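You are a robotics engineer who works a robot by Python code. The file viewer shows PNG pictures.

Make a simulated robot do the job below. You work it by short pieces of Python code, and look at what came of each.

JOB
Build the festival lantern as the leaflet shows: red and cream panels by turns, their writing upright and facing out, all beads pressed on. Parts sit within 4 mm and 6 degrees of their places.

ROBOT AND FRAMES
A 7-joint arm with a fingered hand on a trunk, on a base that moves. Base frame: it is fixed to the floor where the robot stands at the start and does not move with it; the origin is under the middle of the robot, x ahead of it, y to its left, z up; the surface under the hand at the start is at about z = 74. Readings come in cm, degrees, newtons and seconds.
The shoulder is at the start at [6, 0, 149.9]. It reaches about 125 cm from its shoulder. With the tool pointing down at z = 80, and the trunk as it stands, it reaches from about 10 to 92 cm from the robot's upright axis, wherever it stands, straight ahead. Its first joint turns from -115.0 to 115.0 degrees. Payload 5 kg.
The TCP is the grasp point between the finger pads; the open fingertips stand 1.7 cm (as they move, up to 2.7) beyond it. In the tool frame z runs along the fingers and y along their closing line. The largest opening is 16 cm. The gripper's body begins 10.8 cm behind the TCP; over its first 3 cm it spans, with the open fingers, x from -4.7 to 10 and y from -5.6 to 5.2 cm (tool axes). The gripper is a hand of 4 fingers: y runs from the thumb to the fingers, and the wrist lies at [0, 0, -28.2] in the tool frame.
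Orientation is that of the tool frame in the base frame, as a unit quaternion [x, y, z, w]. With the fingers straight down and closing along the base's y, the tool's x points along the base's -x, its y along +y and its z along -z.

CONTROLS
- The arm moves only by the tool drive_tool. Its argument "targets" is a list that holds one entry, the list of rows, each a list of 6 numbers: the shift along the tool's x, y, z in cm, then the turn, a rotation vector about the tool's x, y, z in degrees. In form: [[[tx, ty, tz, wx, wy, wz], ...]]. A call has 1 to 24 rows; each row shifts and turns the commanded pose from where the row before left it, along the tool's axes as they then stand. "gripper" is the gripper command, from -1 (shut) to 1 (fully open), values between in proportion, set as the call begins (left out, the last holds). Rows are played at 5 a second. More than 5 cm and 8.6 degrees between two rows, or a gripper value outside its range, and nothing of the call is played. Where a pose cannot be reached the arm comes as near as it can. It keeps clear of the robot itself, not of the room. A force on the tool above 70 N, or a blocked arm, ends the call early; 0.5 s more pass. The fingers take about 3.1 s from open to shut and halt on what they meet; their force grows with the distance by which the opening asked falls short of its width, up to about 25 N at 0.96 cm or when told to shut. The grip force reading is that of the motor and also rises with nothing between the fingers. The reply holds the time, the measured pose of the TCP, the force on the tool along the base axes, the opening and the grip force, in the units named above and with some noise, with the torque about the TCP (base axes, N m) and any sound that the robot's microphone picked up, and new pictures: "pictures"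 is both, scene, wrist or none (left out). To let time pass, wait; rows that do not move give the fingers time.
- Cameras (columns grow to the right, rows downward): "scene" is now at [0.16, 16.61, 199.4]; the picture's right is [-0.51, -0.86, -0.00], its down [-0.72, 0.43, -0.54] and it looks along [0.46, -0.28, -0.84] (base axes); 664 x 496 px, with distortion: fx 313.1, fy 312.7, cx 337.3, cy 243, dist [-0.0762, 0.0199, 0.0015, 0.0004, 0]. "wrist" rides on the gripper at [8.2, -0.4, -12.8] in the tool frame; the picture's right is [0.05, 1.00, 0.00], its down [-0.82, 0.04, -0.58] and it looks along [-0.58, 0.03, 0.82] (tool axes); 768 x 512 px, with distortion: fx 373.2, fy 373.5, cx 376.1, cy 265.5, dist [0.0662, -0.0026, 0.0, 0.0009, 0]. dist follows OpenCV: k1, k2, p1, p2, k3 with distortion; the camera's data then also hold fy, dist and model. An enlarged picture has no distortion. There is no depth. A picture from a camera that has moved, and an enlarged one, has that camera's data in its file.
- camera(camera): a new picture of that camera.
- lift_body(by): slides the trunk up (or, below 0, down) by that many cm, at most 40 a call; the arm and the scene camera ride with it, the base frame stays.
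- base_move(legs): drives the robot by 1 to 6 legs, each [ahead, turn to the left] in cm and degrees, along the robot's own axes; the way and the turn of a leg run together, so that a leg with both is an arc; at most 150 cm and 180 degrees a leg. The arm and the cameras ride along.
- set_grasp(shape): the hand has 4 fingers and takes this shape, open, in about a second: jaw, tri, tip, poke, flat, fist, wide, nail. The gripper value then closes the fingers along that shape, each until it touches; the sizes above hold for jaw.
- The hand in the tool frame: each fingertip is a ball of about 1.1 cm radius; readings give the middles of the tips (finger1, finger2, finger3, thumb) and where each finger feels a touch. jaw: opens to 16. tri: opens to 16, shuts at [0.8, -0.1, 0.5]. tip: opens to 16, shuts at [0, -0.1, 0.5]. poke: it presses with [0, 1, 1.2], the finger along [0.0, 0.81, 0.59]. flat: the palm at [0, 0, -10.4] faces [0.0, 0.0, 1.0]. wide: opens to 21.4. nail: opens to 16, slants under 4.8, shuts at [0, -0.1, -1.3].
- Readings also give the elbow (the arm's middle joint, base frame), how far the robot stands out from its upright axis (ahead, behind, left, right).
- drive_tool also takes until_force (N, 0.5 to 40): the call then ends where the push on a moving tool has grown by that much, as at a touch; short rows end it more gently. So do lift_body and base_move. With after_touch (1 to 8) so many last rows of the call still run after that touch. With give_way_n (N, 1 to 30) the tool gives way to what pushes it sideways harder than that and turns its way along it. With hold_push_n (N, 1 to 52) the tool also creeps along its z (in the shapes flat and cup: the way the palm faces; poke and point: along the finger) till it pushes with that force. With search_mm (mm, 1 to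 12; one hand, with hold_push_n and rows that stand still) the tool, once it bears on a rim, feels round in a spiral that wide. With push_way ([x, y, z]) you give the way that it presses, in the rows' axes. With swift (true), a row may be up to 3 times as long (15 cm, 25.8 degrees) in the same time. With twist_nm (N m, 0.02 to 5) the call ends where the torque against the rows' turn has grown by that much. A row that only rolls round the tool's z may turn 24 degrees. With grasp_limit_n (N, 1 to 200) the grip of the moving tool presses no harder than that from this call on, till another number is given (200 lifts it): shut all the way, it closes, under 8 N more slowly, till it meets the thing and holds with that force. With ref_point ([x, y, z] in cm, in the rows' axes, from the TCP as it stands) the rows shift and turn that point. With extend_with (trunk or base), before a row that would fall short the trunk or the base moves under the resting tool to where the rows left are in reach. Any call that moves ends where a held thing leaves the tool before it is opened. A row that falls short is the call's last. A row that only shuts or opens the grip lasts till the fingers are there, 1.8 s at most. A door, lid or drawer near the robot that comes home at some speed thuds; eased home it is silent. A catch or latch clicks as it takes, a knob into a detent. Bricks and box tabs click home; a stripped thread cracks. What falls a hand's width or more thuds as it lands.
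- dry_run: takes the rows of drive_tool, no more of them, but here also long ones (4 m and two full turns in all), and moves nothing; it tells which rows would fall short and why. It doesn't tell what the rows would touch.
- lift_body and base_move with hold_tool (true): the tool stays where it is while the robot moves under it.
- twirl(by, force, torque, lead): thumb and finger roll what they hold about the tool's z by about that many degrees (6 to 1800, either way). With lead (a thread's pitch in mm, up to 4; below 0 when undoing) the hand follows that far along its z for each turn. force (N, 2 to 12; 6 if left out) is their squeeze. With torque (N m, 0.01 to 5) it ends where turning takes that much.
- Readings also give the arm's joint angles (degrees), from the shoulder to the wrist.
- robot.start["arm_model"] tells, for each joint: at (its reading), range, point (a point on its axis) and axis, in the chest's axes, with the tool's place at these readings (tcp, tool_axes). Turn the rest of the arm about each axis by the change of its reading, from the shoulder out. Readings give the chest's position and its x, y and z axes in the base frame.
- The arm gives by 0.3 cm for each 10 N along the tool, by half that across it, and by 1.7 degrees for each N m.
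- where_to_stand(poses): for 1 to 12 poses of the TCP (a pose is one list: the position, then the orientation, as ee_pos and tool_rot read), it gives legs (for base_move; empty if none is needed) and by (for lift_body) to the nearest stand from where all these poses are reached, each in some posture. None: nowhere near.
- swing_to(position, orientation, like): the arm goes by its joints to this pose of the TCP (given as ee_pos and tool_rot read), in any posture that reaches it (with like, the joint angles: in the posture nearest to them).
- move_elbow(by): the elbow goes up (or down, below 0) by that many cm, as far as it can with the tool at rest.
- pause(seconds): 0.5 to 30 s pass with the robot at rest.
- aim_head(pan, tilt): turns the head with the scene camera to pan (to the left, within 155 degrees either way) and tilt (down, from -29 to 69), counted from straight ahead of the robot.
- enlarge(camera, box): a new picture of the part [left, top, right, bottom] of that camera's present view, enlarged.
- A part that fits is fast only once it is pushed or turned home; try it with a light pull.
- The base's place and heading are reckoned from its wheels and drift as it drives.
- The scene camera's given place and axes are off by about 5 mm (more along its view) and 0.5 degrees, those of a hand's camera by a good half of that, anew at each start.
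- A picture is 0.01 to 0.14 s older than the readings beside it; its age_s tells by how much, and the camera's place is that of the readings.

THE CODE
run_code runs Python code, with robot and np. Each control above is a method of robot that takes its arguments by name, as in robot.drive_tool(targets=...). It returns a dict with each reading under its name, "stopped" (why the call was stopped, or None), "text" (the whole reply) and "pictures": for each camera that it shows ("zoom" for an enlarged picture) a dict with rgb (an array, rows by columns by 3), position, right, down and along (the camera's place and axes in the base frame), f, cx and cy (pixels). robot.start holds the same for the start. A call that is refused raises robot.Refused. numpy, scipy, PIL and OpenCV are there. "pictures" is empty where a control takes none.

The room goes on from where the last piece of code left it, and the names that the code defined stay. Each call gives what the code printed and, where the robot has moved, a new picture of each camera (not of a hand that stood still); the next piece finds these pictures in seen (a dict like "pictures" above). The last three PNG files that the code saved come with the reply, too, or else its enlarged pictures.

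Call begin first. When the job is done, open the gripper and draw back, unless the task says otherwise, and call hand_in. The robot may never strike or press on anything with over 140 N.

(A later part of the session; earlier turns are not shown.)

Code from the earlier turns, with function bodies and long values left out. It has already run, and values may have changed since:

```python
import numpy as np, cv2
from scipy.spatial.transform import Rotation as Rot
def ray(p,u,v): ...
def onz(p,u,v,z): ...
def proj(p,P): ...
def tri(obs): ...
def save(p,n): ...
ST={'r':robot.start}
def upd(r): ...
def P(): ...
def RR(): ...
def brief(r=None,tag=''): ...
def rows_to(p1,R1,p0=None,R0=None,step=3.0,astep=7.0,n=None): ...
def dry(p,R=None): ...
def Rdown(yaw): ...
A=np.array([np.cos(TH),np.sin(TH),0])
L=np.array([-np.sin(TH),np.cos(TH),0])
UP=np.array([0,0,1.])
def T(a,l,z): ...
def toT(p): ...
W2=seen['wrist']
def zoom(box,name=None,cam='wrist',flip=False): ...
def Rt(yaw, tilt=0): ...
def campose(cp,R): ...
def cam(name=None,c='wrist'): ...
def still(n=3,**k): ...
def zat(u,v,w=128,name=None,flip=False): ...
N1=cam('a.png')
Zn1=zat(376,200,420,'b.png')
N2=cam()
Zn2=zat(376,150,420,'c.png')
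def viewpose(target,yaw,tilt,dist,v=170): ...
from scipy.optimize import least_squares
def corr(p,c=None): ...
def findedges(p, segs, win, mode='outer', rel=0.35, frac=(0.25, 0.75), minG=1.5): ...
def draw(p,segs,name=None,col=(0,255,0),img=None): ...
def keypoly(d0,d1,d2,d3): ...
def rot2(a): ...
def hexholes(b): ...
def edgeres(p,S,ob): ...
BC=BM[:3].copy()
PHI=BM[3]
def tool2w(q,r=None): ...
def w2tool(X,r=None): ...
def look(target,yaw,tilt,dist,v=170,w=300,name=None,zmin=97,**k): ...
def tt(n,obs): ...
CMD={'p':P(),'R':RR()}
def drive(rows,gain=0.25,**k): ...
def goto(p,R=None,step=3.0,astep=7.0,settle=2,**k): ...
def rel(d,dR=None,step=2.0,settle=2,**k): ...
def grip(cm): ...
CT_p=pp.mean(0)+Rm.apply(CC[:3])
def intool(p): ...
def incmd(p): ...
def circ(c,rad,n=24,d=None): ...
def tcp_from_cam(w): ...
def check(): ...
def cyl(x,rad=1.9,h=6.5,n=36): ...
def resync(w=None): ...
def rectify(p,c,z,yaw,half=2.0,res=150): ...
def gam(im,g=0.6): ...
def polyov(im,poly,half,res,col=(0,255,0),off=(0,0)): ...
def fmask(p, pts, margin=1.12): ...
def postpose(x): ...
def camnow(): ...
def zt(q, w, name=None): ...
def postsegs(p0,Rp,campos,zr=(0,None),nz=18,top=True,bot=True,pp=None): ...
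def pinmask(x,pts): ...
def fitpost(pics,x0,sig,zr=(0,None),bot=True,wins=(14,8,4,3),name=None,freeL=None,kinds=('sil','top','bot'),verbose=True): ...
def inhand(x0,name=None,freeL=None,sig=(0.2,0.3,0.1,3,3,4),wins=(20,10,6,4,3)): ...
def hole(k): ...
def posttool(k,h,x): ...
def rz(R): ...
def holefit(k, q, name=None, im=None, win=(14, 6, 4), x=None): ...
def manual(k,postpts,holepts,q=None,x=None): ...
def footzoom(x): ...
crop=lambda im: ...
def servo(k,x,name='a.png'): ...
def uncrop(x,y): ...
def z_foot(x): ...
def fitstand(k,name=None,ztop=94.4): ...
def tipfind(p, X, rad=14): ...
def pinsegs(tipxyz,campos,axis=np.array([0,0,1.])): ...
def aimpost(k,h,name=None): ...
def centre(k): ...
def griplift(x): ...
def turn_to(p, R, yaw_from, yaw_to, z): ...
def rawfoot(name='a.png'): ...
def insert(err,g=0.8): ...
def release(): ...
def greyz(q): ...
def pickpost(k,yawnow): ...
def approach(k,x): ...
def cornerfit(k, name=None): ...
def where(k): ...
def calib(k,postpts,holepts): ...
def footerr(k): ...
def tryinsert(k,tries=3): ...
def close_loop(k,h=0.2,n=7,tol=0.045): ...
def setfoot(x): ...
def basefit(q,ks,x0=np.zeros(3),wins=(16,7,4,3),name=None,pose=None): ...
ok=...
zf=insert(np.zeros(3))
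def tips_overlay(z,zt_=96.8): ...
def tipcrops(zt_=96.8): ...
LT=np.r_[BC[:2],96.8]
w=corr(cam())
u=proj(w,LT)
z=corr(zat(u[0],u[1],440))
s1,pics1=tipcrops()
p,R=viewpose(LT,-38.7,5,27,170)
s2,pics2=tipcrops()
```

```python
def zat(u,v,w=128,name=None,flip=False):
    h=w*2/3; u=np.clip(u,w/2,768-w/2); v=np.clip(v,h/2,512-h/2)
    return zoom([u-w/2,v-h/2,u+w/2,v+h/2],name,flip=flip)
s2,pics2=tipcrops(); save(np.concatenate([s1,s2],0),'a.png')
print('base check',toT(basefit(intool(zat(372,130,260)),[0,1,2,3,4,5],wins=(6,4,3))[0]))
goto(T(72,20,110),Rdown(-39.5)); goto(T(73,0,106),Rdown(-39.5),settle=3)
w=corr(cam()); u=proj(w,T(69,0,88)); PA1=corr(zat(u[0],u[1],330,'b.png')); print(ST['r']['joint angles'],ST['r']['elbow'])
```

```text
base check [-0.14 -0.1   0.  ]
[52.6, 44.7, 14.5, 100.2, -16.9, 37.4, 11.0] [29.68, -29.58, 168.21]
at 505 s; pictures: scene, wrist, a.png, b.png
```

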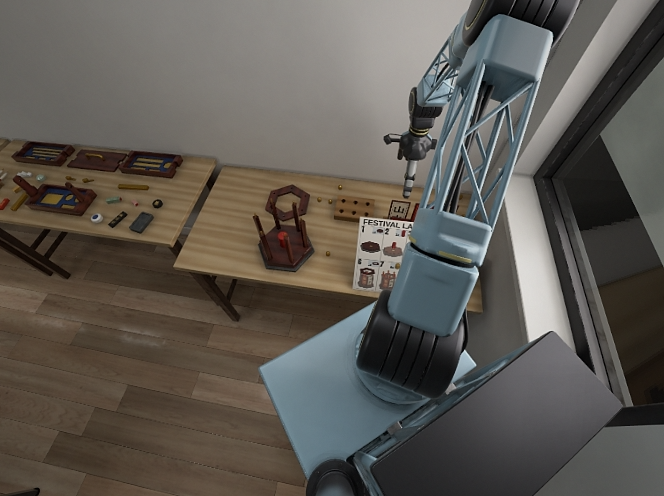

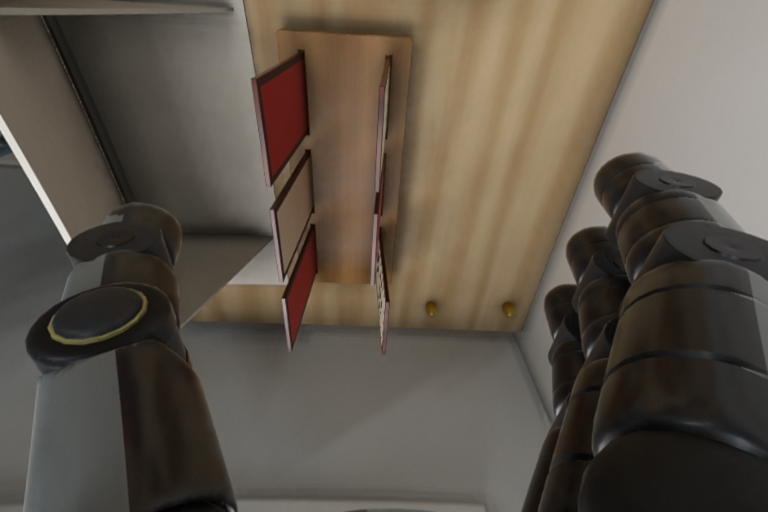

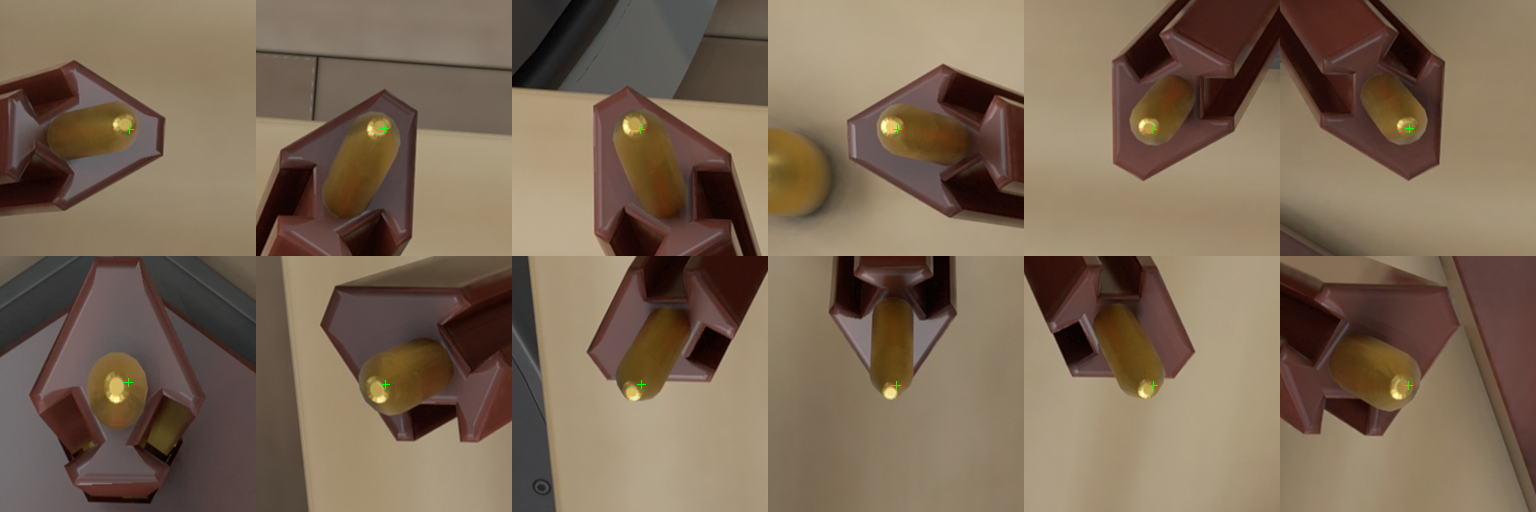

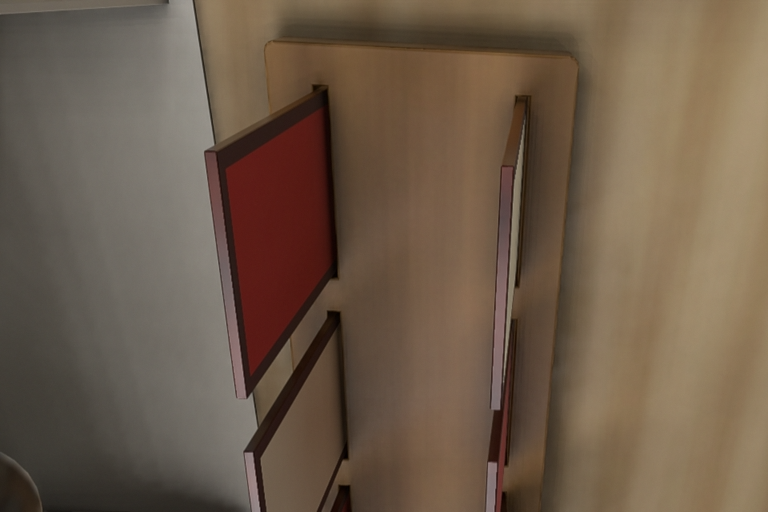

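```python
PAw=corr(seen['wrist'])
def edgeline(obs,l):
    Am=[];bm=[]
    for p,uv1,uv2 in obs:
        o,d1=ray(corr(p),*uv1); _,d2=ray(corr(p),*uv2); n=np.cross(d1,d2); n/=np.linalg.norm(n)
        Am.append([n@A,n[2]]); bm.append(n@o-(n@L)*l)
    x,res,_,_=np.linalg.lstsq(np.array(Am),np.array(bm),rcond=None); return x,np.array(Am)@x-bm
for l in [10,0,-20]: print(l,edgeline([(N1,(0,110),(760,131)),(W2,(10,328),(493,334)),(PAw,(0,112),(70,238))],l))
tt('FL near top',[(Zn1,572,322),(Zn2,632,92),(PA1,211,152)])
tt('FL far top',[(Zn1,410,314),(Zn2,431,78),(PA1,241,398)])
tt('BL near top',[(Zn1,546,483),(Zn2,593,323),(PA1,507,167)])
tt('BL far top',[(Zn1,398,477),(Zn2,412,313),(PA1,496,409)])
tt('FM near',[(Zn1,368,311),(Zn2,378,74),(PA1,251,452)])
tt('FM far',[(Zn1,204,303),(Zn2,173,59),(PAw,281,281)])
tt('FR near',[(Zn1,160,300),(Zn2,117,53),(PAw,283,299)])
tt('FR far',[(N2,108,27),(PAw,290,350)])
tt('BM near',[(Zn1,360,473),(Zn2,365,309),(PA1,492,461)])
tt('BM far',[(Zn1,210,468),(Zn2,181,298)])
tt('BR near',[(Zn1,172,493),(Zn2,135,333)])
tt('BR far',[(Zn1,36,488),(N2,137,187),(PAw,384,353)])
print('thick',np.linalg.norm(onz(PA1,501,167,91)-onz(PA1,514,167,91)),np.linalg.norm(onz(PA1,205,152,91)-onz(PA1,217,152,91)))
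print('slot',toT(onz(PA1,320,85,76.5)),toT(onz(PA1,524,96,76.5)))
```

```text
10 (array([ 55.84, 100.27]), array([ 0.13, -0.09,  0.09]))
0 (array([ 55.91, 100.34]), array([ 0.09, -0.06,  0.06]))
-20 (array([ 56.05, 100.49]), array([ 0.01, -0.01,  0.01]))
FL near top [64.48  3.43 90.86] [0.07, 0.08, 0.1]
FL far top [64.34 -4.13 90.88] [0.03, 0.05, 0.05]
BL near top [73.03  3.26 90.89] [0.04, 0.04, 0.05]
BL far top [72.94 -4.31 90.84] [0.03, 0.04, 0.03]
FM near [64.32 -6.11 90.82] [0.07, 0.08, 0.14]
FM far [ 64.16 -13.64  90.8 ] [0.01, 0.05, 0.04]
FR near [ 64.09 -15.63  90.96] [0.05, 0.06, 0.11]
FR far [ 64.01 -23.23  90.65] [0.02, 0.02]
BM near [72.85 -6.27 90.79] [0.07, 0.02, 0.06]
BM far [ 72.7  -13.79  90.91] [0.02, 0.02]
BR near [ 74.22 -15.8   90.88] [0.02, 0.02]
BR far [ 74.12 -22.88  91.13] [0.32, 0.31, 0.13]
thick 0.37421850408585244 0.3424854553471094
slot [65.4   3.59 76.5 ] [73.95  3.42 76.5 ]
at 505 s; pictures: none, as the robot has not moved
```

```python
PW,PTK,PH=7.56,0.38,16.35
RXP=Rot.from_euler('x',-4.5,degrees=True)
RPAN=Rdown(-39.7)*RXP
def slot(row,l): return (65.4 if row=='F' else 73.95)+0.0176*(l-3.5)
PANS=dict(FL=('F',-0.35,64.41),FM=('F',-9.87,64.24),FR=('F',-19.42,64.05),BL=('B',-0.52,72.98),BM=('B',-10.03,72.78),BR=('B',-19.56,74.15))
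still(1,gripper=grip(3.0)); still(2)
def overpanel(k,yawnow):
    row,l,atop=PANS[k]; a=slot(row,l); am=0.7*a+0.3*atop
    off=2.5 if row=='F' else 0
    turn_to(T(a+off,l,108),RPAN,yawnow,-39.7,108)
    r=goto(T(a+off,l,96),RPAN,step=1.5,until_force=4,settle=0); assert not r['stopped']
    r=goto(T(am,l,93.6),RPAN,step=0.7,until_force=3,settle=3); assert not r['stopped']
    check(); print(r['joint angles'],toT(r['elbow']))
def boxsegs(c,R_,W=None,t=None,H=None):
    W=W or PW;t=t or PTK;H=H or PH
    V=np.array([[W/2,-t/2],[W/2,t/2],[-W/2,t/2],[-W/2,-t/2]]); S=[]
    for j in range(4):
        S.append([[*V[j-1],0],[*V[j],0]]); S.append([[*V[j-1],H],[*V[j],H]]); S.append([[*V[j],0],[*V[j],H]])
    return R_.apply(np.array(S).reshape(-1,3)).reshape(-1,2,3)+c
overpanel('FL',-39.5)
def showtop(k,name='a.png'):
    row,l,atop=PANS[k]; w=corr(cam()); c=T(atop,l,90.87); u=proj(w,c+L*1.0); z=corr(zat(u[0],u[1],300))
    S=boxsegs(c,Rdown(-39.7))[0::3]; draw(z,S,name,img=gam(z['rgb'],0.7)); return z
Zq=showtop('FL')
```

```text
cmd [65.06 -0.29 93.55] read [65.07 -0.13 93.39] cam [64.91 -0.27 93.48] rot err cam [-0.08 -0.23 -0.02] F [-0.6, 0.0, -0.4] gap 3.16 0.1
[48.1, 50.2, 6.5, 113.5, -21.0, 12.5, 16.0] [ 45.37  -2.54 164.28]
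at 517 s; pictures: scene, wrist, a.png
```

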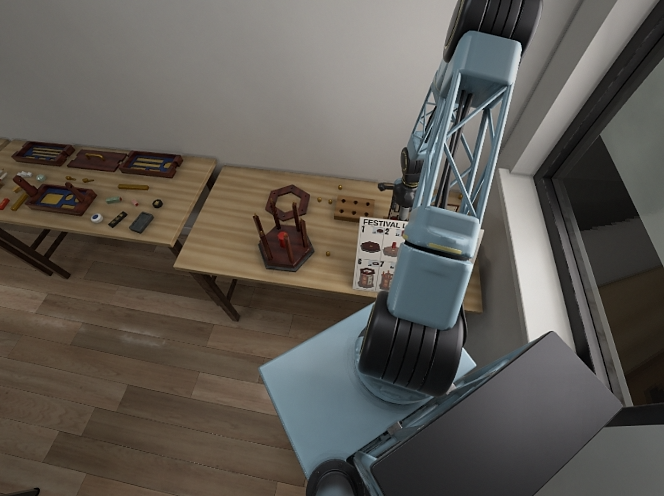

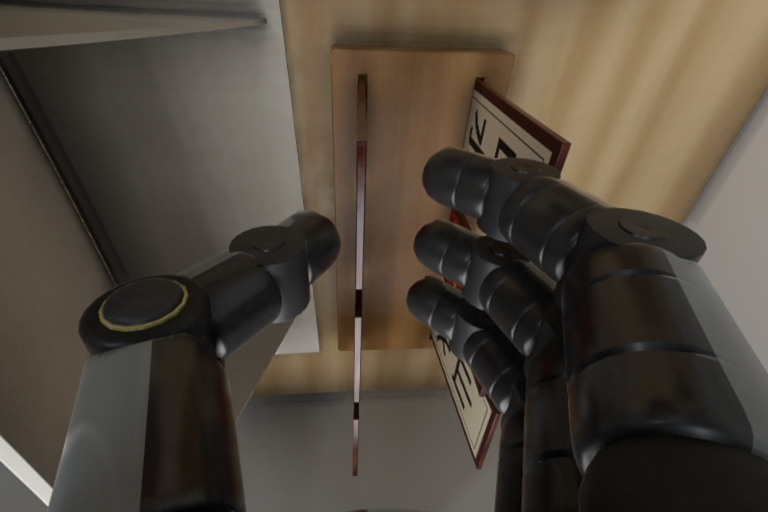

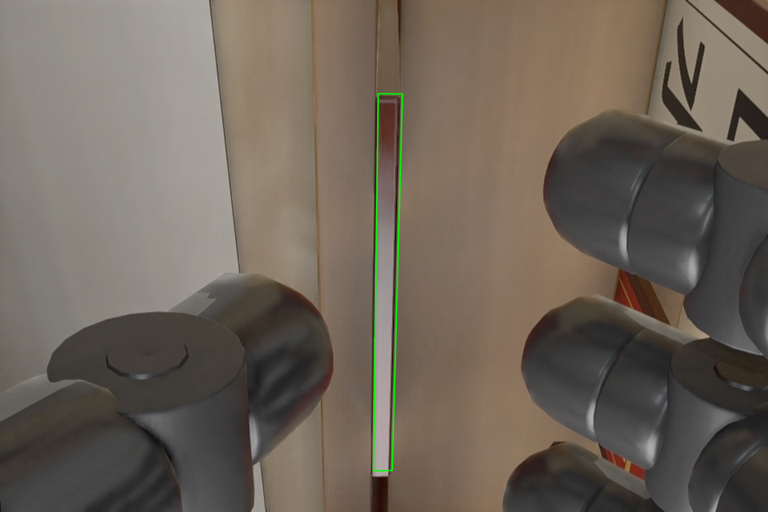

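```python
def grippanel(k):
    row,l,atop=PANS[k]; a=slot(row,l); am=0.8*a+0.2*atop
    r=goto(T(am,l,90.55),RPAN,step=0.6,until_force=3,settle=2); assert not r['stopped']
    w,p_,R_=camnow(); e=T(a,l,90.55)-p_; e=e-A*(e@A)*0.2; print('corr',toT(e)); rel(e,settle=2)
    r=still(1,gripper=-1,grasp_limit_n=15); r=still(4); print(r['fingertips'],r.get('touch'),r['mean force'],r['finger_gap'],r['grip_force']); check()
grippanel('FL')
zt(np.array([2,0,2.]),300,'a.png')
r=rel([0,0,3.0],step=0.3,until_force=5,settle=3); check(); print(r['fingertips'],r.get('touch'))
zt(np.array([2,0,4.]),300,'b.png');
```

```text
corr [ 0.26  0.05 -0.01]
[[3.07, 0.9, 0.62], [0.0, 0.94, 0.56], [-3.04, 0.84, 0.62], [0.01, -1.39, 0.43]] [[3.07, 0.09, 0.41], [0.04, 0.04, 0.44], [-2.93, 0.02, 0.65], [0.01, -0.4, 0.47]] [0.11, -0.52, 0.31] 0.08 15.1
cmd [65.42 -0.29 90.55] read [65.27 -0.41 90.67] cam [65.34 -0.39 90.69] rot err cam [-0.12 -0.12  0.1 ] F [-0.8, -1.1, 0.7] gap 0.08 15.1
cmd [65.42 -0.29 93.55] read [65.34 -0.31 93.6 ] cam [65.15 -0.29 93.48] rot err cam [ 0.16  0.22 -0.51] F [0.1, 0.5, 0.8] gap 0.08 14.8
[[3.06, 1.02, 0.66], [0.0, 0.94, 0.56], [-3.03, 0.68, 0.63], [0.01, -1.39, 0.43]] [[3.07, 0.11, 0.47], [0.0, 0.02, 0.49], [-2.92, -0.19, 0.61], [0.07, -0.37, 0.51]]
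at 525 s; pictures: scene, wrist, a.png, b.png
```

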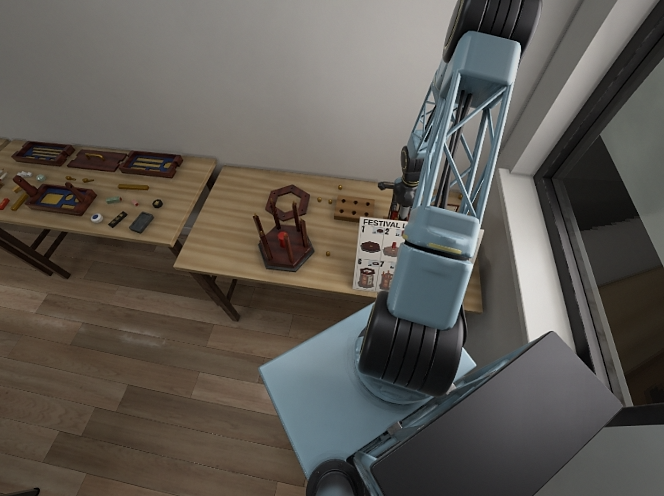

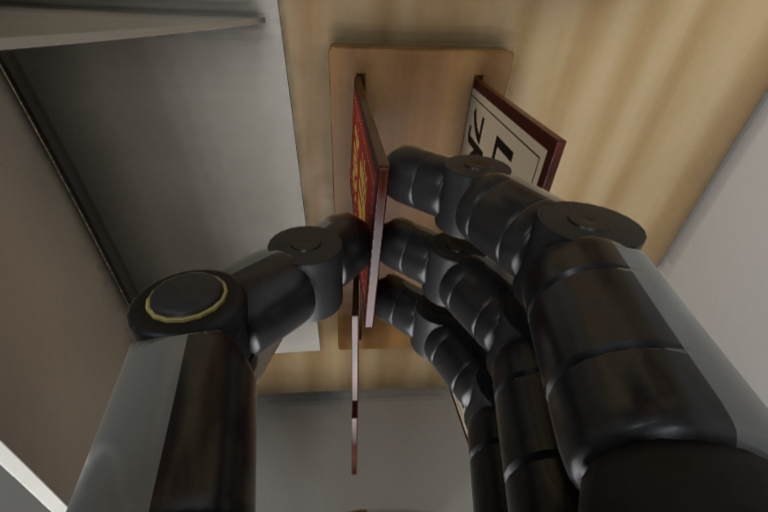

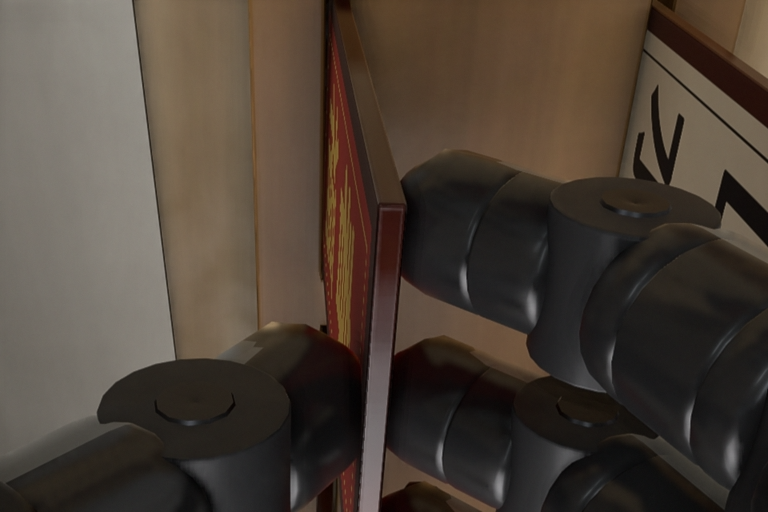

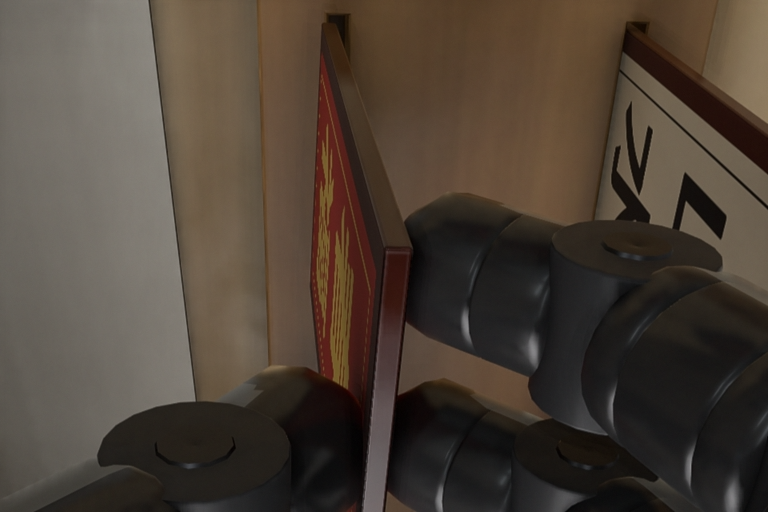

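```python
def face(j): # between posts j and j+1
    c=(hole(j)+hole((j+1)%6))/2; return c,PHI+60*j+30
YAWF={0:-97.9,1:-37.9,2:22.1,3:82.1,4:142.1,5:-157.9}
def carrypanel(k,j):
    row=PANS[k][0]
    if row=='F': r=rel(A*2.0+UP*1.5,step=0.6,until_force=4,settle=0); assert not r['stopped']
    r=goto([*CMD['p'][:2],116.5],step=2,settle=0)
    a=max(68,CMD['p']@A)
    goto(T(a,27,116.5),step=2.5,settle=0)
    c,n=face(j); R=Rdown(YAWF[j])*RXP
    turn_to(c,R,-39.7,YAWF[j],116.5); r=still(4); print(r['joint angles'],r['fingertips'],r.get('touch'))
def panelpics(name='a.png'):
    q1=intool(zat(365,128,200)); q2=intool(zat(375,250,260))
    save(np.concatenate([gam(q1['rgb'],0.7),gam(q2['rgb'],0.7)],1),name); return q1,q2
carrypanel('FL',1); PQ=panelpics()
```

```text
[7.8, 26.9, 16.9, 117.3, -19.3, 35.0, 61.1] [[3.06, 1.02, 0.66], [0.0, 0.94, 0.56], [-2.99, 0.79, 0.68], [0.03, -1.35, 0.39]] [[3.11, 0.09, 0.5], [0.09, -0.03, 0.52], [-3.05, -0.13, 0.63], [0.0, -0.39, 0.55]]
at 536 s; pictures: scene, wrist, a.png
```

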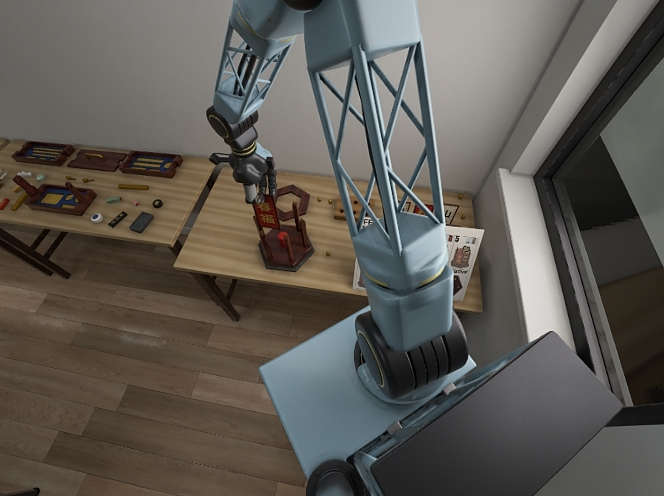

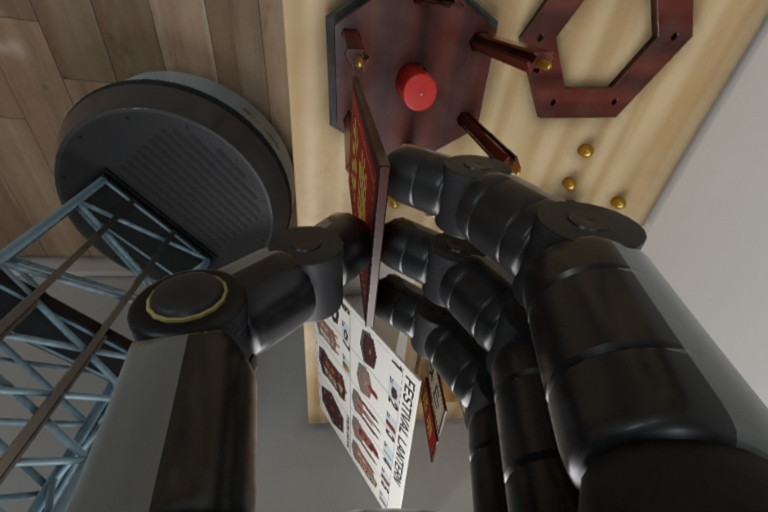

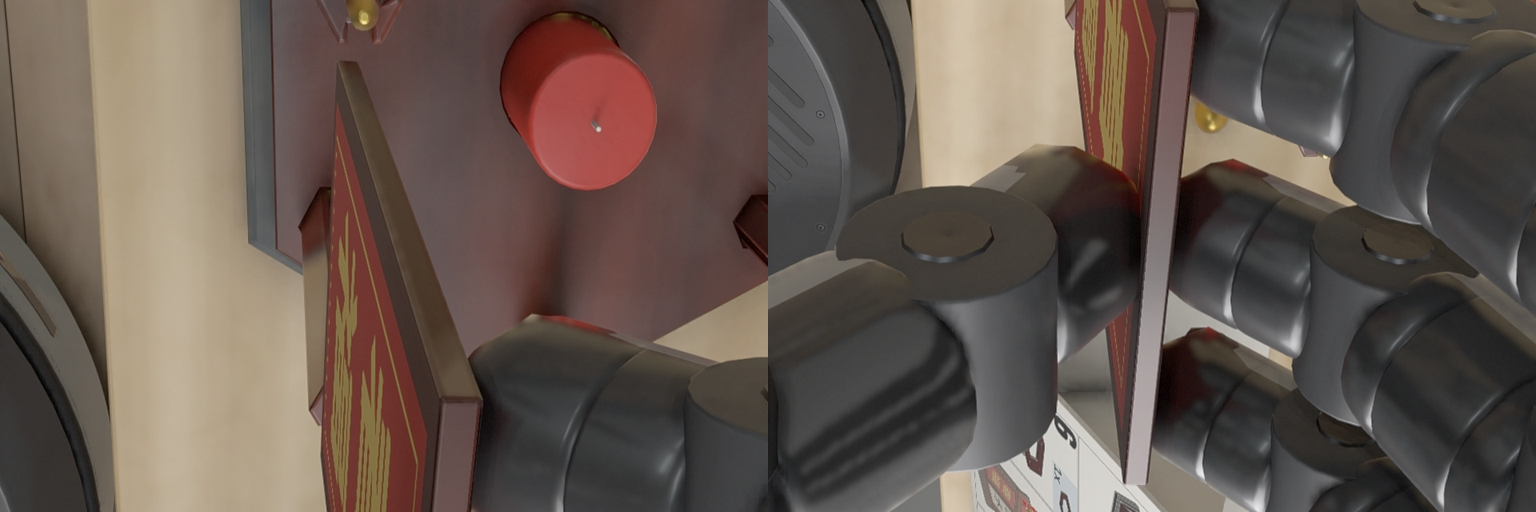

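```python
PD=dict(W=7.58,t=0.38,H=16.35)
def panpose(x): return np.array(x[:3]),Rot.from_rotvec(np.radians(x[3:6]))*RXP.inv()
def pcorner(n,d=PD): return np.array([{'N':1,'F':-1}[n[0]]*d['W']/2,{'L':-1,'R':1}[n[2]]*d['t']/2,{'T':0,'B':d['H']}[n[1]]])
def pnp(picks,ztop=-0.25,free=True):
    def res(x):
        c,R_=panpose(x); d=dict(W=x[6],t=x[7],H=x[8])
        o=[(proj(q,c+R_.apply(pcorner(n,d)))-uv) for n,q,uv in picks]
        return np.r_[np.concatenate(o),(x[2]-ztop)/0.1,x[4]/0.5,(x[6]-PD['W'])/(0.03 if free else 1e-3),(x[7]-PD['t'])/(0.05 if free else 1e-3),(x[8]-PD['H'])/(0.2 if free else 1e-3)]
    s=least_squares(res,np.r_[0,-0.2,ztop,0,0,0,PD['W'],PD['t'],PD['H']]); print(s.x,'\nres',s.fun); return s.x
q1,q2=PQ
x=pnp([('NBL',q1,(337,61)),('NBR',q1,(357,62)),('FBL',q1,(320,453)),('NTL',q1,(440,399)),('NTR',q1,(482,400)),('FTL',q2,(355,484)),('FTR',q2,(379,485))],-0.22)
c_,R_=panpose(x); d=dict(W=x[6],t=x[7],H=x[8]); print(c_+R_.apply(pcorner('NBL',d)),c_+R_.apply(pcorner('FBL',d)))
```

```text
[-0.07 -0.06 -0.33  1.46 -0.15  2.29  7.58  0.37 16.75] 
res [-0.3  -0.51  0.2  -0.02  0.14  0.8   0.14 -0.24 -0.09  0.5  -0.09  0.35 -0.02 -1.03 -1.1  -0.31 -0.11 -0.12  1.98]
[ 3.74 -1.83 16.32] [-3.84 -2.14 16.29]
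at 536 s; pictures: none, as the robot has not moved
```

```python
PD.update(W=7.58,t=0.38,H=16.5)
def pnp(picks,ztop=-0.25,x0=None):
    def res(x):
        c,R_=panpose(x)
        o=[(proj(q,c+R_.apply(pcorner(n)))-uv) for n,q,uv in picks]
        return np.r_[np.concatenate(o),(x[2]-ztop)/0.1,x[4]/0.5]
    s=least_squares(res,np.r_[0,-0.2,ztop,0,0,0]); print(s.x,'maxres',np.abs(s.fun).max().round(1)); return s.x
XP=pnp([('NBL',q1,(337,61)),('NBR',q1,(357,62)),('FBL',q1,(320,453)),('NTL',q1,(440,399)),('NTR',q1,(482,400)),('FTL',q2,(355,484)),('FTR',q2,(379,485))],-0.25)
def pantool(j,zb,x):
    c,n=face(j); c_,R_=panpose(x); bot=c_+R_.apply([0,0,PD['H']])
    R=Rdown(n-180)*R_.inv()
    return np.r_[c[:2],zb]-R.apply(bot),R
def pinblob(q,k,p_,R_,ztop=94.7):
    # returns world xy shift of pin k
    def sil(d):
        a=np.linspace(0,2*np.pi,24,endpoint=False); pts=[]
        for h,r_ in [(0,0.3),(1.65,0.3),(2.1,0.1)]:
            pts.append(np.c_[r_*np.cos(a),r_*np.sin(a),np.full(24,h)])
        W_=np.concatenate(pts)+np.r_[hole(k)[:2]+d,ztop]
        hull=cv2.convexHull(proj(q,R_.inv().apply(W_-p_)).astype(np.float32)); M=cv2.moments(hull)
        return np.array([M['m10'],M['m01']])/M['m00'],M['m00'],hull
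    hsv=cv2.cvtColor(cv2.GaussianBlur(q['rgb'],(0,0),1.0),cv2.COLOR_RGB2HSV)
    m=((hsv[...,0]>=13)&(hsv[...,0]<=35)&(hsv[...,1]>125)).astype(np.uint8)
    m=cv2.morphologyEx(m,cv2.MORPH_CLOSE,np.ones((7,7),np.uint8)); m=cv2.morphologyEx(m,cv2.MORPH_OPEN,np.ones((5,5),np.uint8))
    c0,a0,_=sil(np.zeros(2)); best=None
    for cn in cv2.findContours(m,cv2.RETR_EXTERNAL,cv2.CHAIN_APPROX_NONE)[0]:
        h=cv2.convexHull(cn); M=cv2.moments(h)
        if M['m00']<0.4*a0 or M['m00']>1.8*a0: continue
        c=np.array([M['m10'],M['m01']])/M['m00']
        if best is None or np.linalg.norm(c-c0)<best[0]: best=(np.linalg.norm(c-c0),c,M['m00'],h)
    assert best is not None and best[0]<70
    d=least_squares(lambda d:sil(d)[0]-best[1],np.array([0.01,0.01]),diff_step=None,x_scale=0.1,jac=lambda d:np.stack([(sil(d+e)[0]-sil(d-e)[0])/0.1 for e in 0.05*np.eye(2)],1)).x
    pinblob.info=(round(best[2]/a0,2),best[3],sil(d)[2])
    return d
def panerr(j,x,name=None):
    w,p_,R_=camnow(); q=intool(zat(362,100,128))
    d=pinblob(q,j,p_,R_); c,n=face(j); c_,Rp=panpose(x)
    bot=p_+R_.apply(c_+Rp.apply([0,0,PD['H']])); e=bot-np.r_[c[:2]+d,94.7]
    er=(R_*Rp*Rdown(n-180).inv()).as_rotvec()
    Rl=Rdown(n-180).inv()
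    print('pin shift',d,'area',pinblob.info[0],'err (along,across,up)',Rl.apply(e)*[1,1,-1],'rot',np.degrees(Rl.apply(er)))
    if name:
        im=draw(q,boxsegs(c_,Rp,PD['W'],PD['t'],PD['H']),img=gam(q['rgb'],0.65))
        cv2.polylines(im,[pinblob.info[2].astype(np.int32)],True,(0,255,255),1)
        for k in (j,(j+1)%6):
            S,K=postsegs(np.r_[hole(k)[:2]+d,94.7],Rot.from_euler('z',PHI+60*k,degrees=True),p_+R_.apply(CT_p),bot=False)
            S=S[[kk[0]=='top' for kk in K]]; draw(q,R_.inv().apply(S.reshape(-1,3)-p_).reshape(-1,2,3),img=im,col=(0,200,255))
        save(np.concatenate([gam(q['rgb'],0.65)[:,234:534],im[:,234:534]],1).repeat(2,0).repeat(2,1),name)
    return e,er,bot-p_
p,R=pantool(1,97.4,XP); print(toT(p)); r=goto(p,R,step=0.8,astep=1.5,settle=4,until_force=3)
e,er,lev=panerr(1,XP,'a.png')
```

```text
[-0.07 -0.06 -0.33  1.51  0.02  2.29] maxres 3.0
[ 47.23  43.73 113.57]
pin shift [-0.08 -0.07] area 0.9 err (along,across,up) [ 0.19 -0.19  2.56] rot [0.04 0.13 0.1 ]
at 538 s; pictures: scene, wrist, a.png
```

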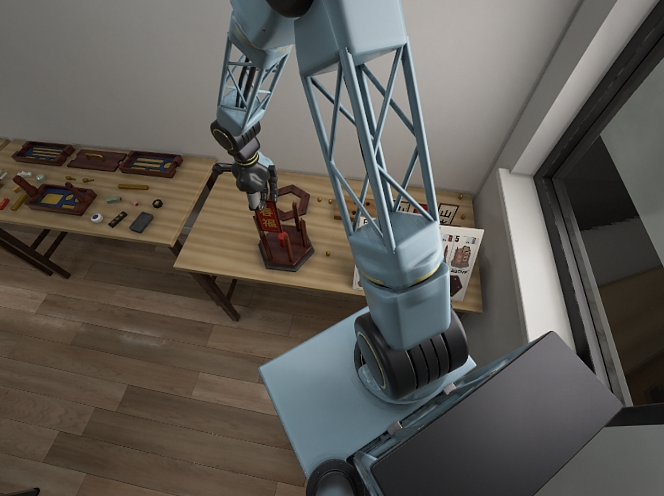

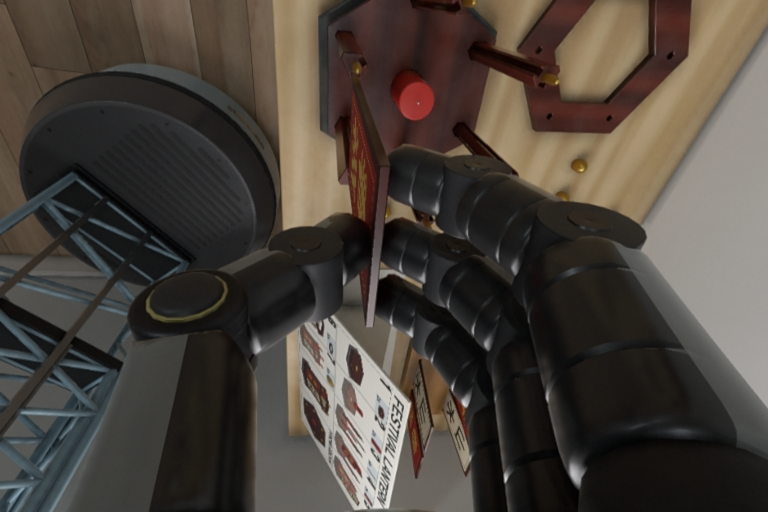

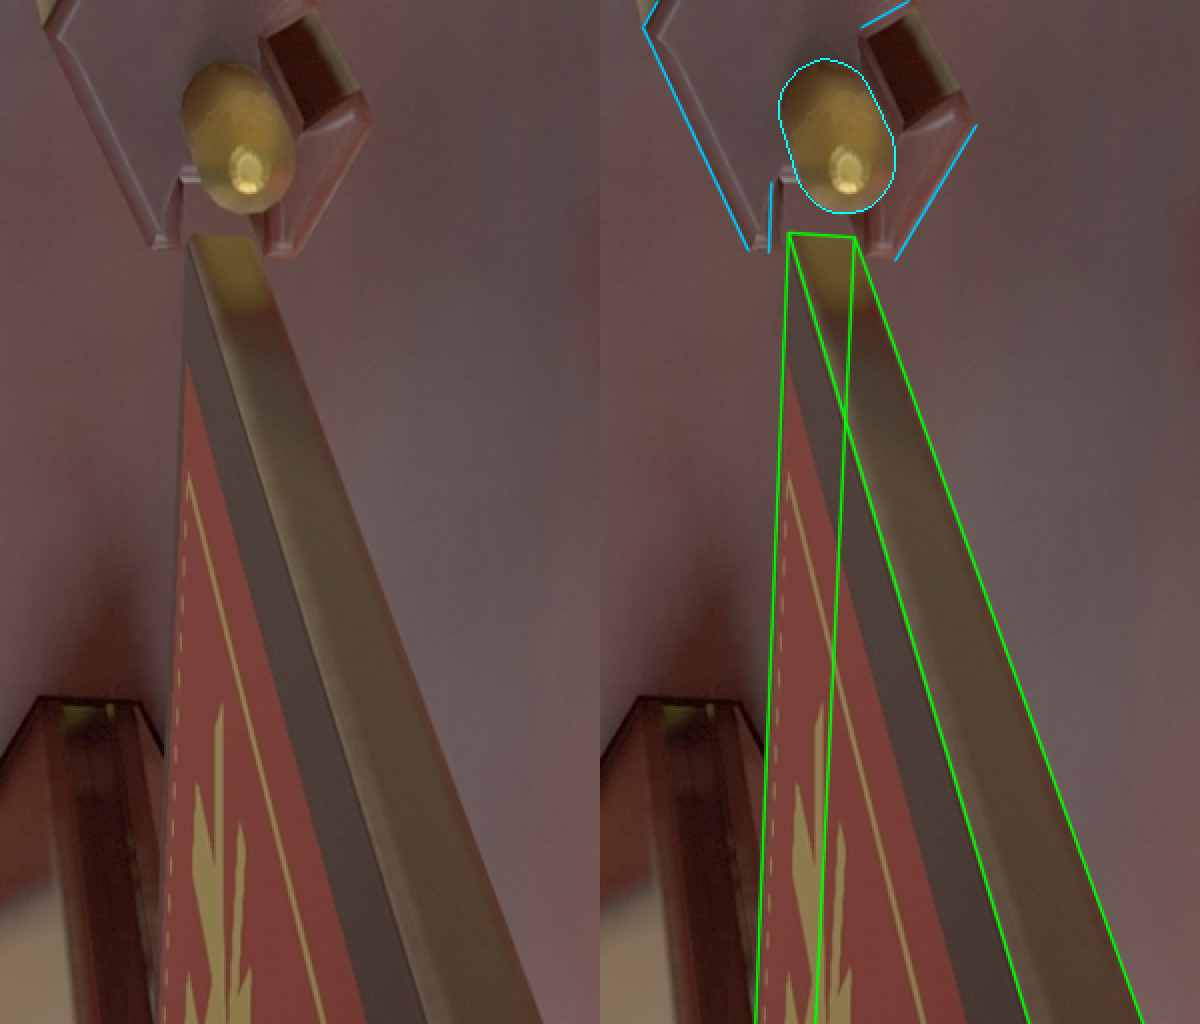

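```python
def panloop(j,x,h,n=6,tol=0.05,name='a.png'):
    for i in range(n):
        e,er,lev=panerr(j,x,name)
        if np.linalg.norm(e[:2])<tol and abs(e[2]-h)<0.2: break
        assert np.linalg.norm(e[:2])<0.6
        if i==n-1: break
        g=0.75 if np.linalg.norm(e[:2])>0.15 else 0.55
        r=rel([-g*e[0],-g*e[1],(h-e[2]) if abs(e[2]-h)>0.15 else 0],step=0.4,settle=3,until_force=2.5); assert not r['stopped']
    return e
panloop(1,XP,2.6,tol=0.08); e=panloop(1,XP,0.35)
q=intool(zat(350,165,128)); save(gam(q['rgb'],0.6),'b.png')
```

```text
pin shift [-0.08 -0.07] area 0.9 err (along,across,up) [ 0.19 -0.19  2.56] rot [0.04 0.13 0.1 ]
pin shift [-0.07 -0.15] area 0.89 err (along,across,up) [ 0.02 -0.06  2.5 ] rot [0.05 0.19 0.1 ]
pin shift [-0.07 -0.16] area 0.9 err (along,across,up) [ 0.02 -0.06  2.5 ] rot [0.05 0.19 0.1 ]
pin shift [-0.03 -0.31] area 1.52 err (along,across,up) [ 0.34 -0.04  0.46] rot [0.02 0.23 0.07]
pin shift [-0.07 -0.12] area 0.89 err (along,across,up) [-0.2   0.08  0.39] rot [0.07 0.13 0.14]
pin shift [-0.11 -0.15] area 0.89 err (along,across,up) [-0.07 -0.04  0.48] rot [0.08 0.17 0.08]
pin shift [-0.18 -0.38] area 1.68 err (along,across,up) [ 0.3  -0.06  0.44] rot [-0.01  0.19  0.06]
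pin shift [-0.01 -0.03] area 0.9 err (along,across,up) [-0.23  0.04  0.42] rot [0.07 0.21 0.08]
at 545 s; pictures: scene, wrist, a.png, b.png
```

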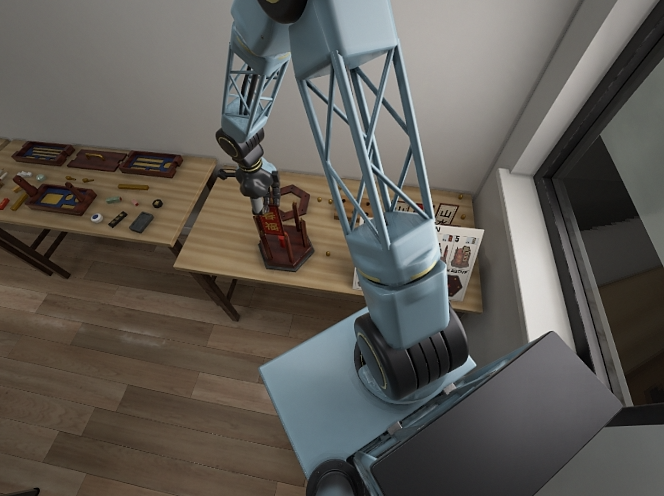

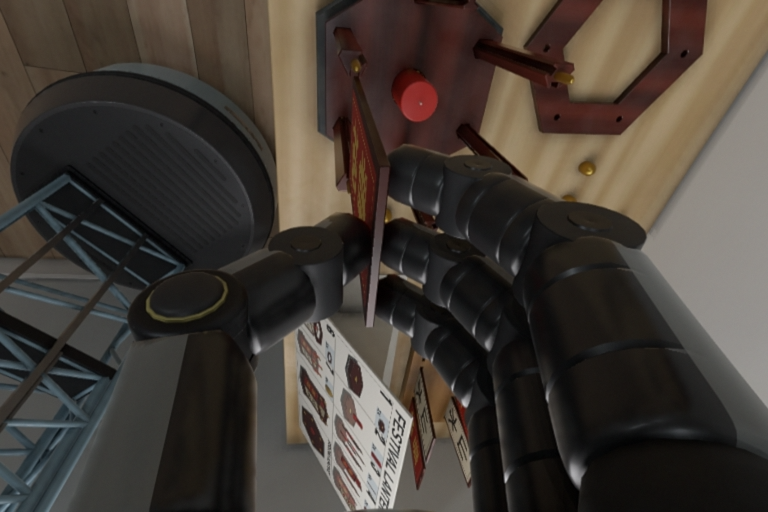

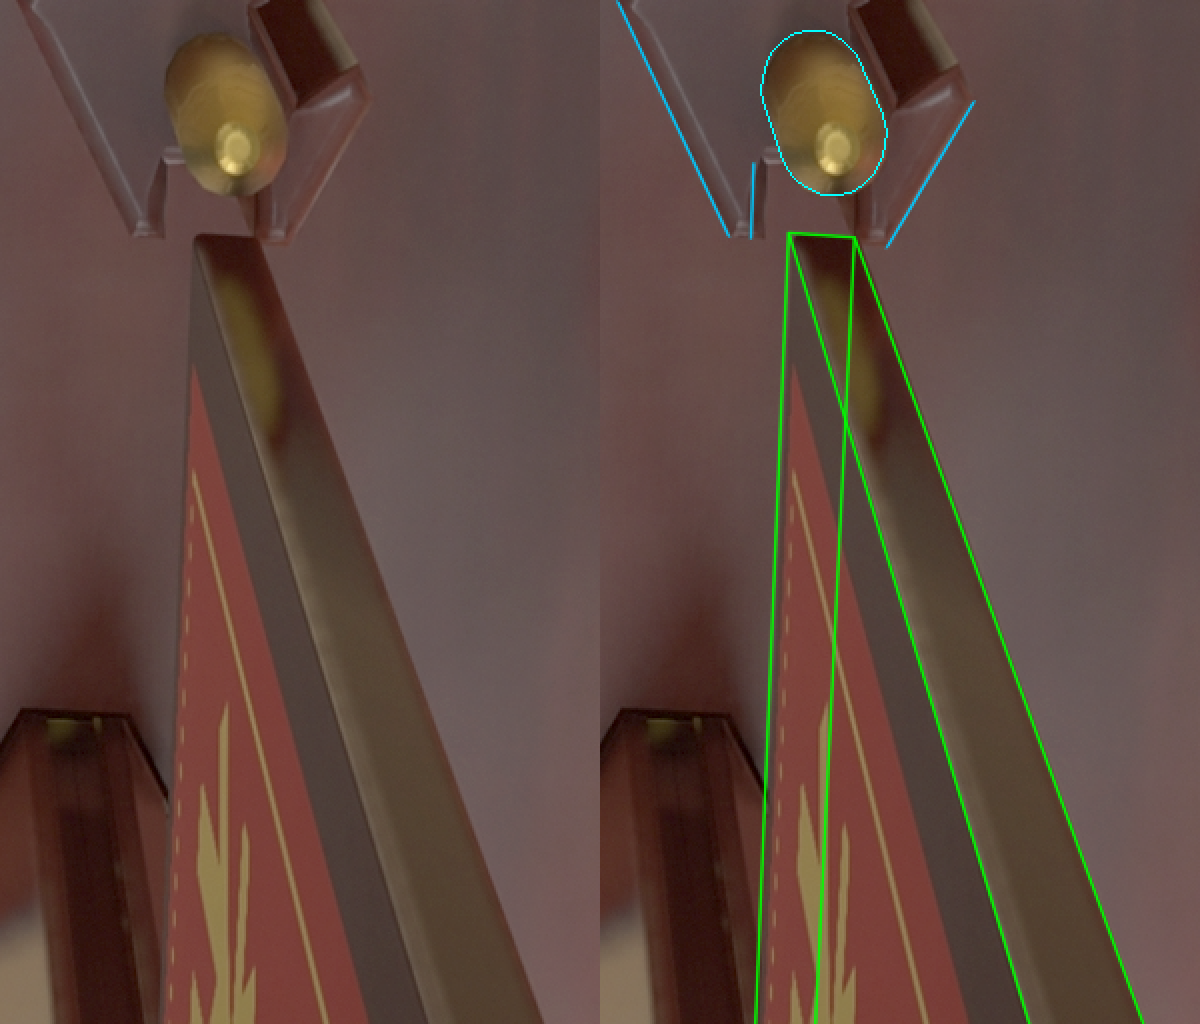

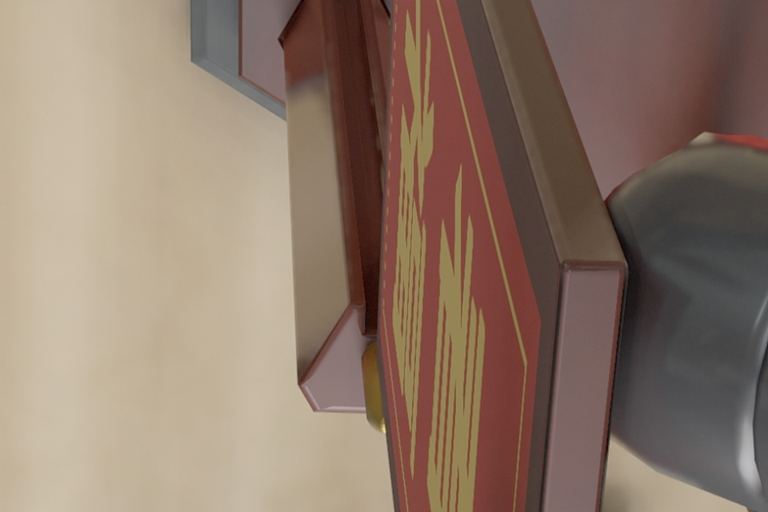

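```python
def pinblob(q,k,p_,R_,ztop=94.7,vmax=1e9):
    def sil(d):
        a=np.linspace(0,2*np.pi,32,endpoint=False); pts=[]
        for h,r_ in [(0,0.29),(1.65,0.29),(2.1,0.1)]:
            pts.append(np.c_[r_*np.cos(a),r_*np.sin(a),np.full(32,h)])
        W_=np.concatenate(pts)+np.r_[hole(k)[:2]+d,ztop]
        hull=cv2.convexHull(proj(q,R_.inv().apply(W_-p_)).astype(np.float32)); M=cv2.moments(hull)
        return np.array([M['m10'],M['m01']])/M['m00'],M['m00'],hull
    hsv=cv2.cvtColor(cv2.GaussianBlur(q['rgb'],(0,0),1.0),cv2.COLOR_RGB2HSV)
    m=((hsv[...,0]>=12)&(hsv[...,0]<=35)&(hsv[...,1]>120)).astype(np.uint8)
    if vmax<m.shape[0]: m[int(vmax):]=0
    m=cv2.morphologyEx(m,cv2.MORPH_CLOSE,np.ones((7,7),np.uint8)); m=cv2.morphologyEx(m,cv2.MORPH_OPEN,np.ones((5,5),np.uint8))
    c0,a0,_=sil(np.zeros(2)); best=None
    for cn in cv2.findContours(m,cv2.RETR_EXTERNAL,cv2.CHAIN_APPROX_NONE)[0]:
        h=cv2.convexHull(cn); M=cv2.moments(h)
        if M['m00']<0.35*a0 or M['m00']>1.5*a0: continue
        c=np.array([M['m10'],M['m01']])/M['m00']
        if best is None or np.linalg.norm(c-c0)<best[0]: best=(np.linalg.norm(c-c0),c,M['m00'],cn)
    assert best is not None and best[0]<70
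    pts=best[3][::3,0].astype(float); pts=pts[pts[:,1]<vmax-3]
    J=np.stack([(sil(e)[0]-sil(-e)[0])/0.1 for e in 0.05*np.eye(2)],1); h0=sil(np.zeros(2))[2]
    f=lambda s:np.array([cv2.pointPolygonTest(h0,(float(p[0]-s[0]),float(p[1]-s[1])),True) for p in pts])-s[2]
    jac=lambda s:np.stack([(f(s+e)-f(s-e))/1.0 for e in 0.5*np.eye(3)],1)
    s=least_squares(f,np.r_[best[1]-c0,0.0],jac=jac,loss='soft_l1',f_scale=0.7)
    d=np.linalg.solve(J,s.x[:2])
    pinblob.info=((round(best[2]/a0,2),round(float(np.median(np.abs(s.fun))),2),round(float(s.x[2]),1)),best[3],sil(d)[2])
    return d
def panerr(j,x,name=None):
    w,p_,R_=camnow(); q=intool(zat(362,90,128)); c,n=face(j); c_,Rp=panpose(x)
    d=pinblob(q,j,p_,R_,vmax=proj(q,c_+Rp.apply(pcorner('NBL')))[1]-2)
    bot=p_+R_.apply(c_+Rp.apply([0,0,PD['H']])); e=bot-np.r_[c[:2]+d,94.7]
    er=(R_*Rp*Rdown(n-180).inv()).as_rotvec()
    Rl=Rdown(n-180).inv()
    print('pin',d,pinblob.info[0],'err (along,across,up)',Rl.apply(e)*[1,1,-1],'rot',np.degrees(Rl.apply(er)))
    if name:
        im=draw(q,boxsegs(c_,Rp,PD['W'],PD['t'],PD['H']),img=gam(q['rgb'],0.65))
        cv2.polylines(im,[pinblob.info[2].astype(np.int32)],True,(0,255,255),1)
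        for k in (j,):
            S,K=postsegs(np.r_[hole(k)[:2]+d,94.7],Rot.from_euler('z',PHI+60*k,degrees=True),p_+R_.apply(CT_p),bot=False)
            S=S[[kk[0]=='top' for kk in K]]; draw(q,R_.inv().apply(S.reshape(-1,3)-p_).reshape(-1,2,3),img=im,col=(0,200,255))
        q2=intool(zat(350,175,128)); im2=gam(q2['rgb'],0.65); im3=im2.copy()
        draw(q2,boxsegs(c_,Rp,PD['W'],PD['t'],PD['H']),img=im3); k=(j+1)%6
        S,K=postsegs(np.r_[hole(k)[:2]+d,94.7],Rot.from_euler('z',PHI+60*k,degrees=True),p_+R_.apply(CT_p),bot=False)
        S=S[[kk[0]=='top' for kk in K]]; draw(q2,R_.inv().apply(S.reshape(-1,3)-p_).reshape(-1,2,3),img=im3,col=(0,200,255))
        u=proj(q,c_+Rp.apply(pcorner('NBL'))).astype(int); u2=proj(q2,c_+Rp.apply(pcorner('FBL'))).astype(int)
        cr=lambda im,u,dv:cv2.resize(im[u[1]-dv:u[1]-dv+200,u[0]-95:u[0]+105],(600,600),interpolation=cv2.INTER_CUBIC)
        save(np.concatenate([np.concatenate([cr(gam(q['rgb'],0.65),u,140),cr(im,u,140)],1),np.concatenate([cr(im2,u2,70),cr(im3,u2,70)],1)],0),name)
    return e,er,bot-p_
XP[3]-=0.1
e=panloop(1,XP,0.3)
```

```text
pin [-0.01 -0.04] (0.98, 0.69, 0.5) err (along,across,up) [-0.22  0.07  0.42] rot [-0.03  0.21  0.08]
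pin [ 0.08 -0.17] (1.0, 0.43, 0.3) err (along,across,up) [-0.11 -0.04  0.41] rot [-0.11  0.2   0.06]
pin [ 0.08 -0.17] (0.99, 0.59, 0.5) err (along,across,up) [-0.11 -0.04  0.42] rot [-0.11  0.21  0.06]
pin [ 0.05 -0.15] (0.92, 0.66, 0.7) err (along,across,up) [0.01 0.05 0.43] rot [-0.13  0.27  0.13]
at 548 s; pictures: scene, wrist, a.png
```

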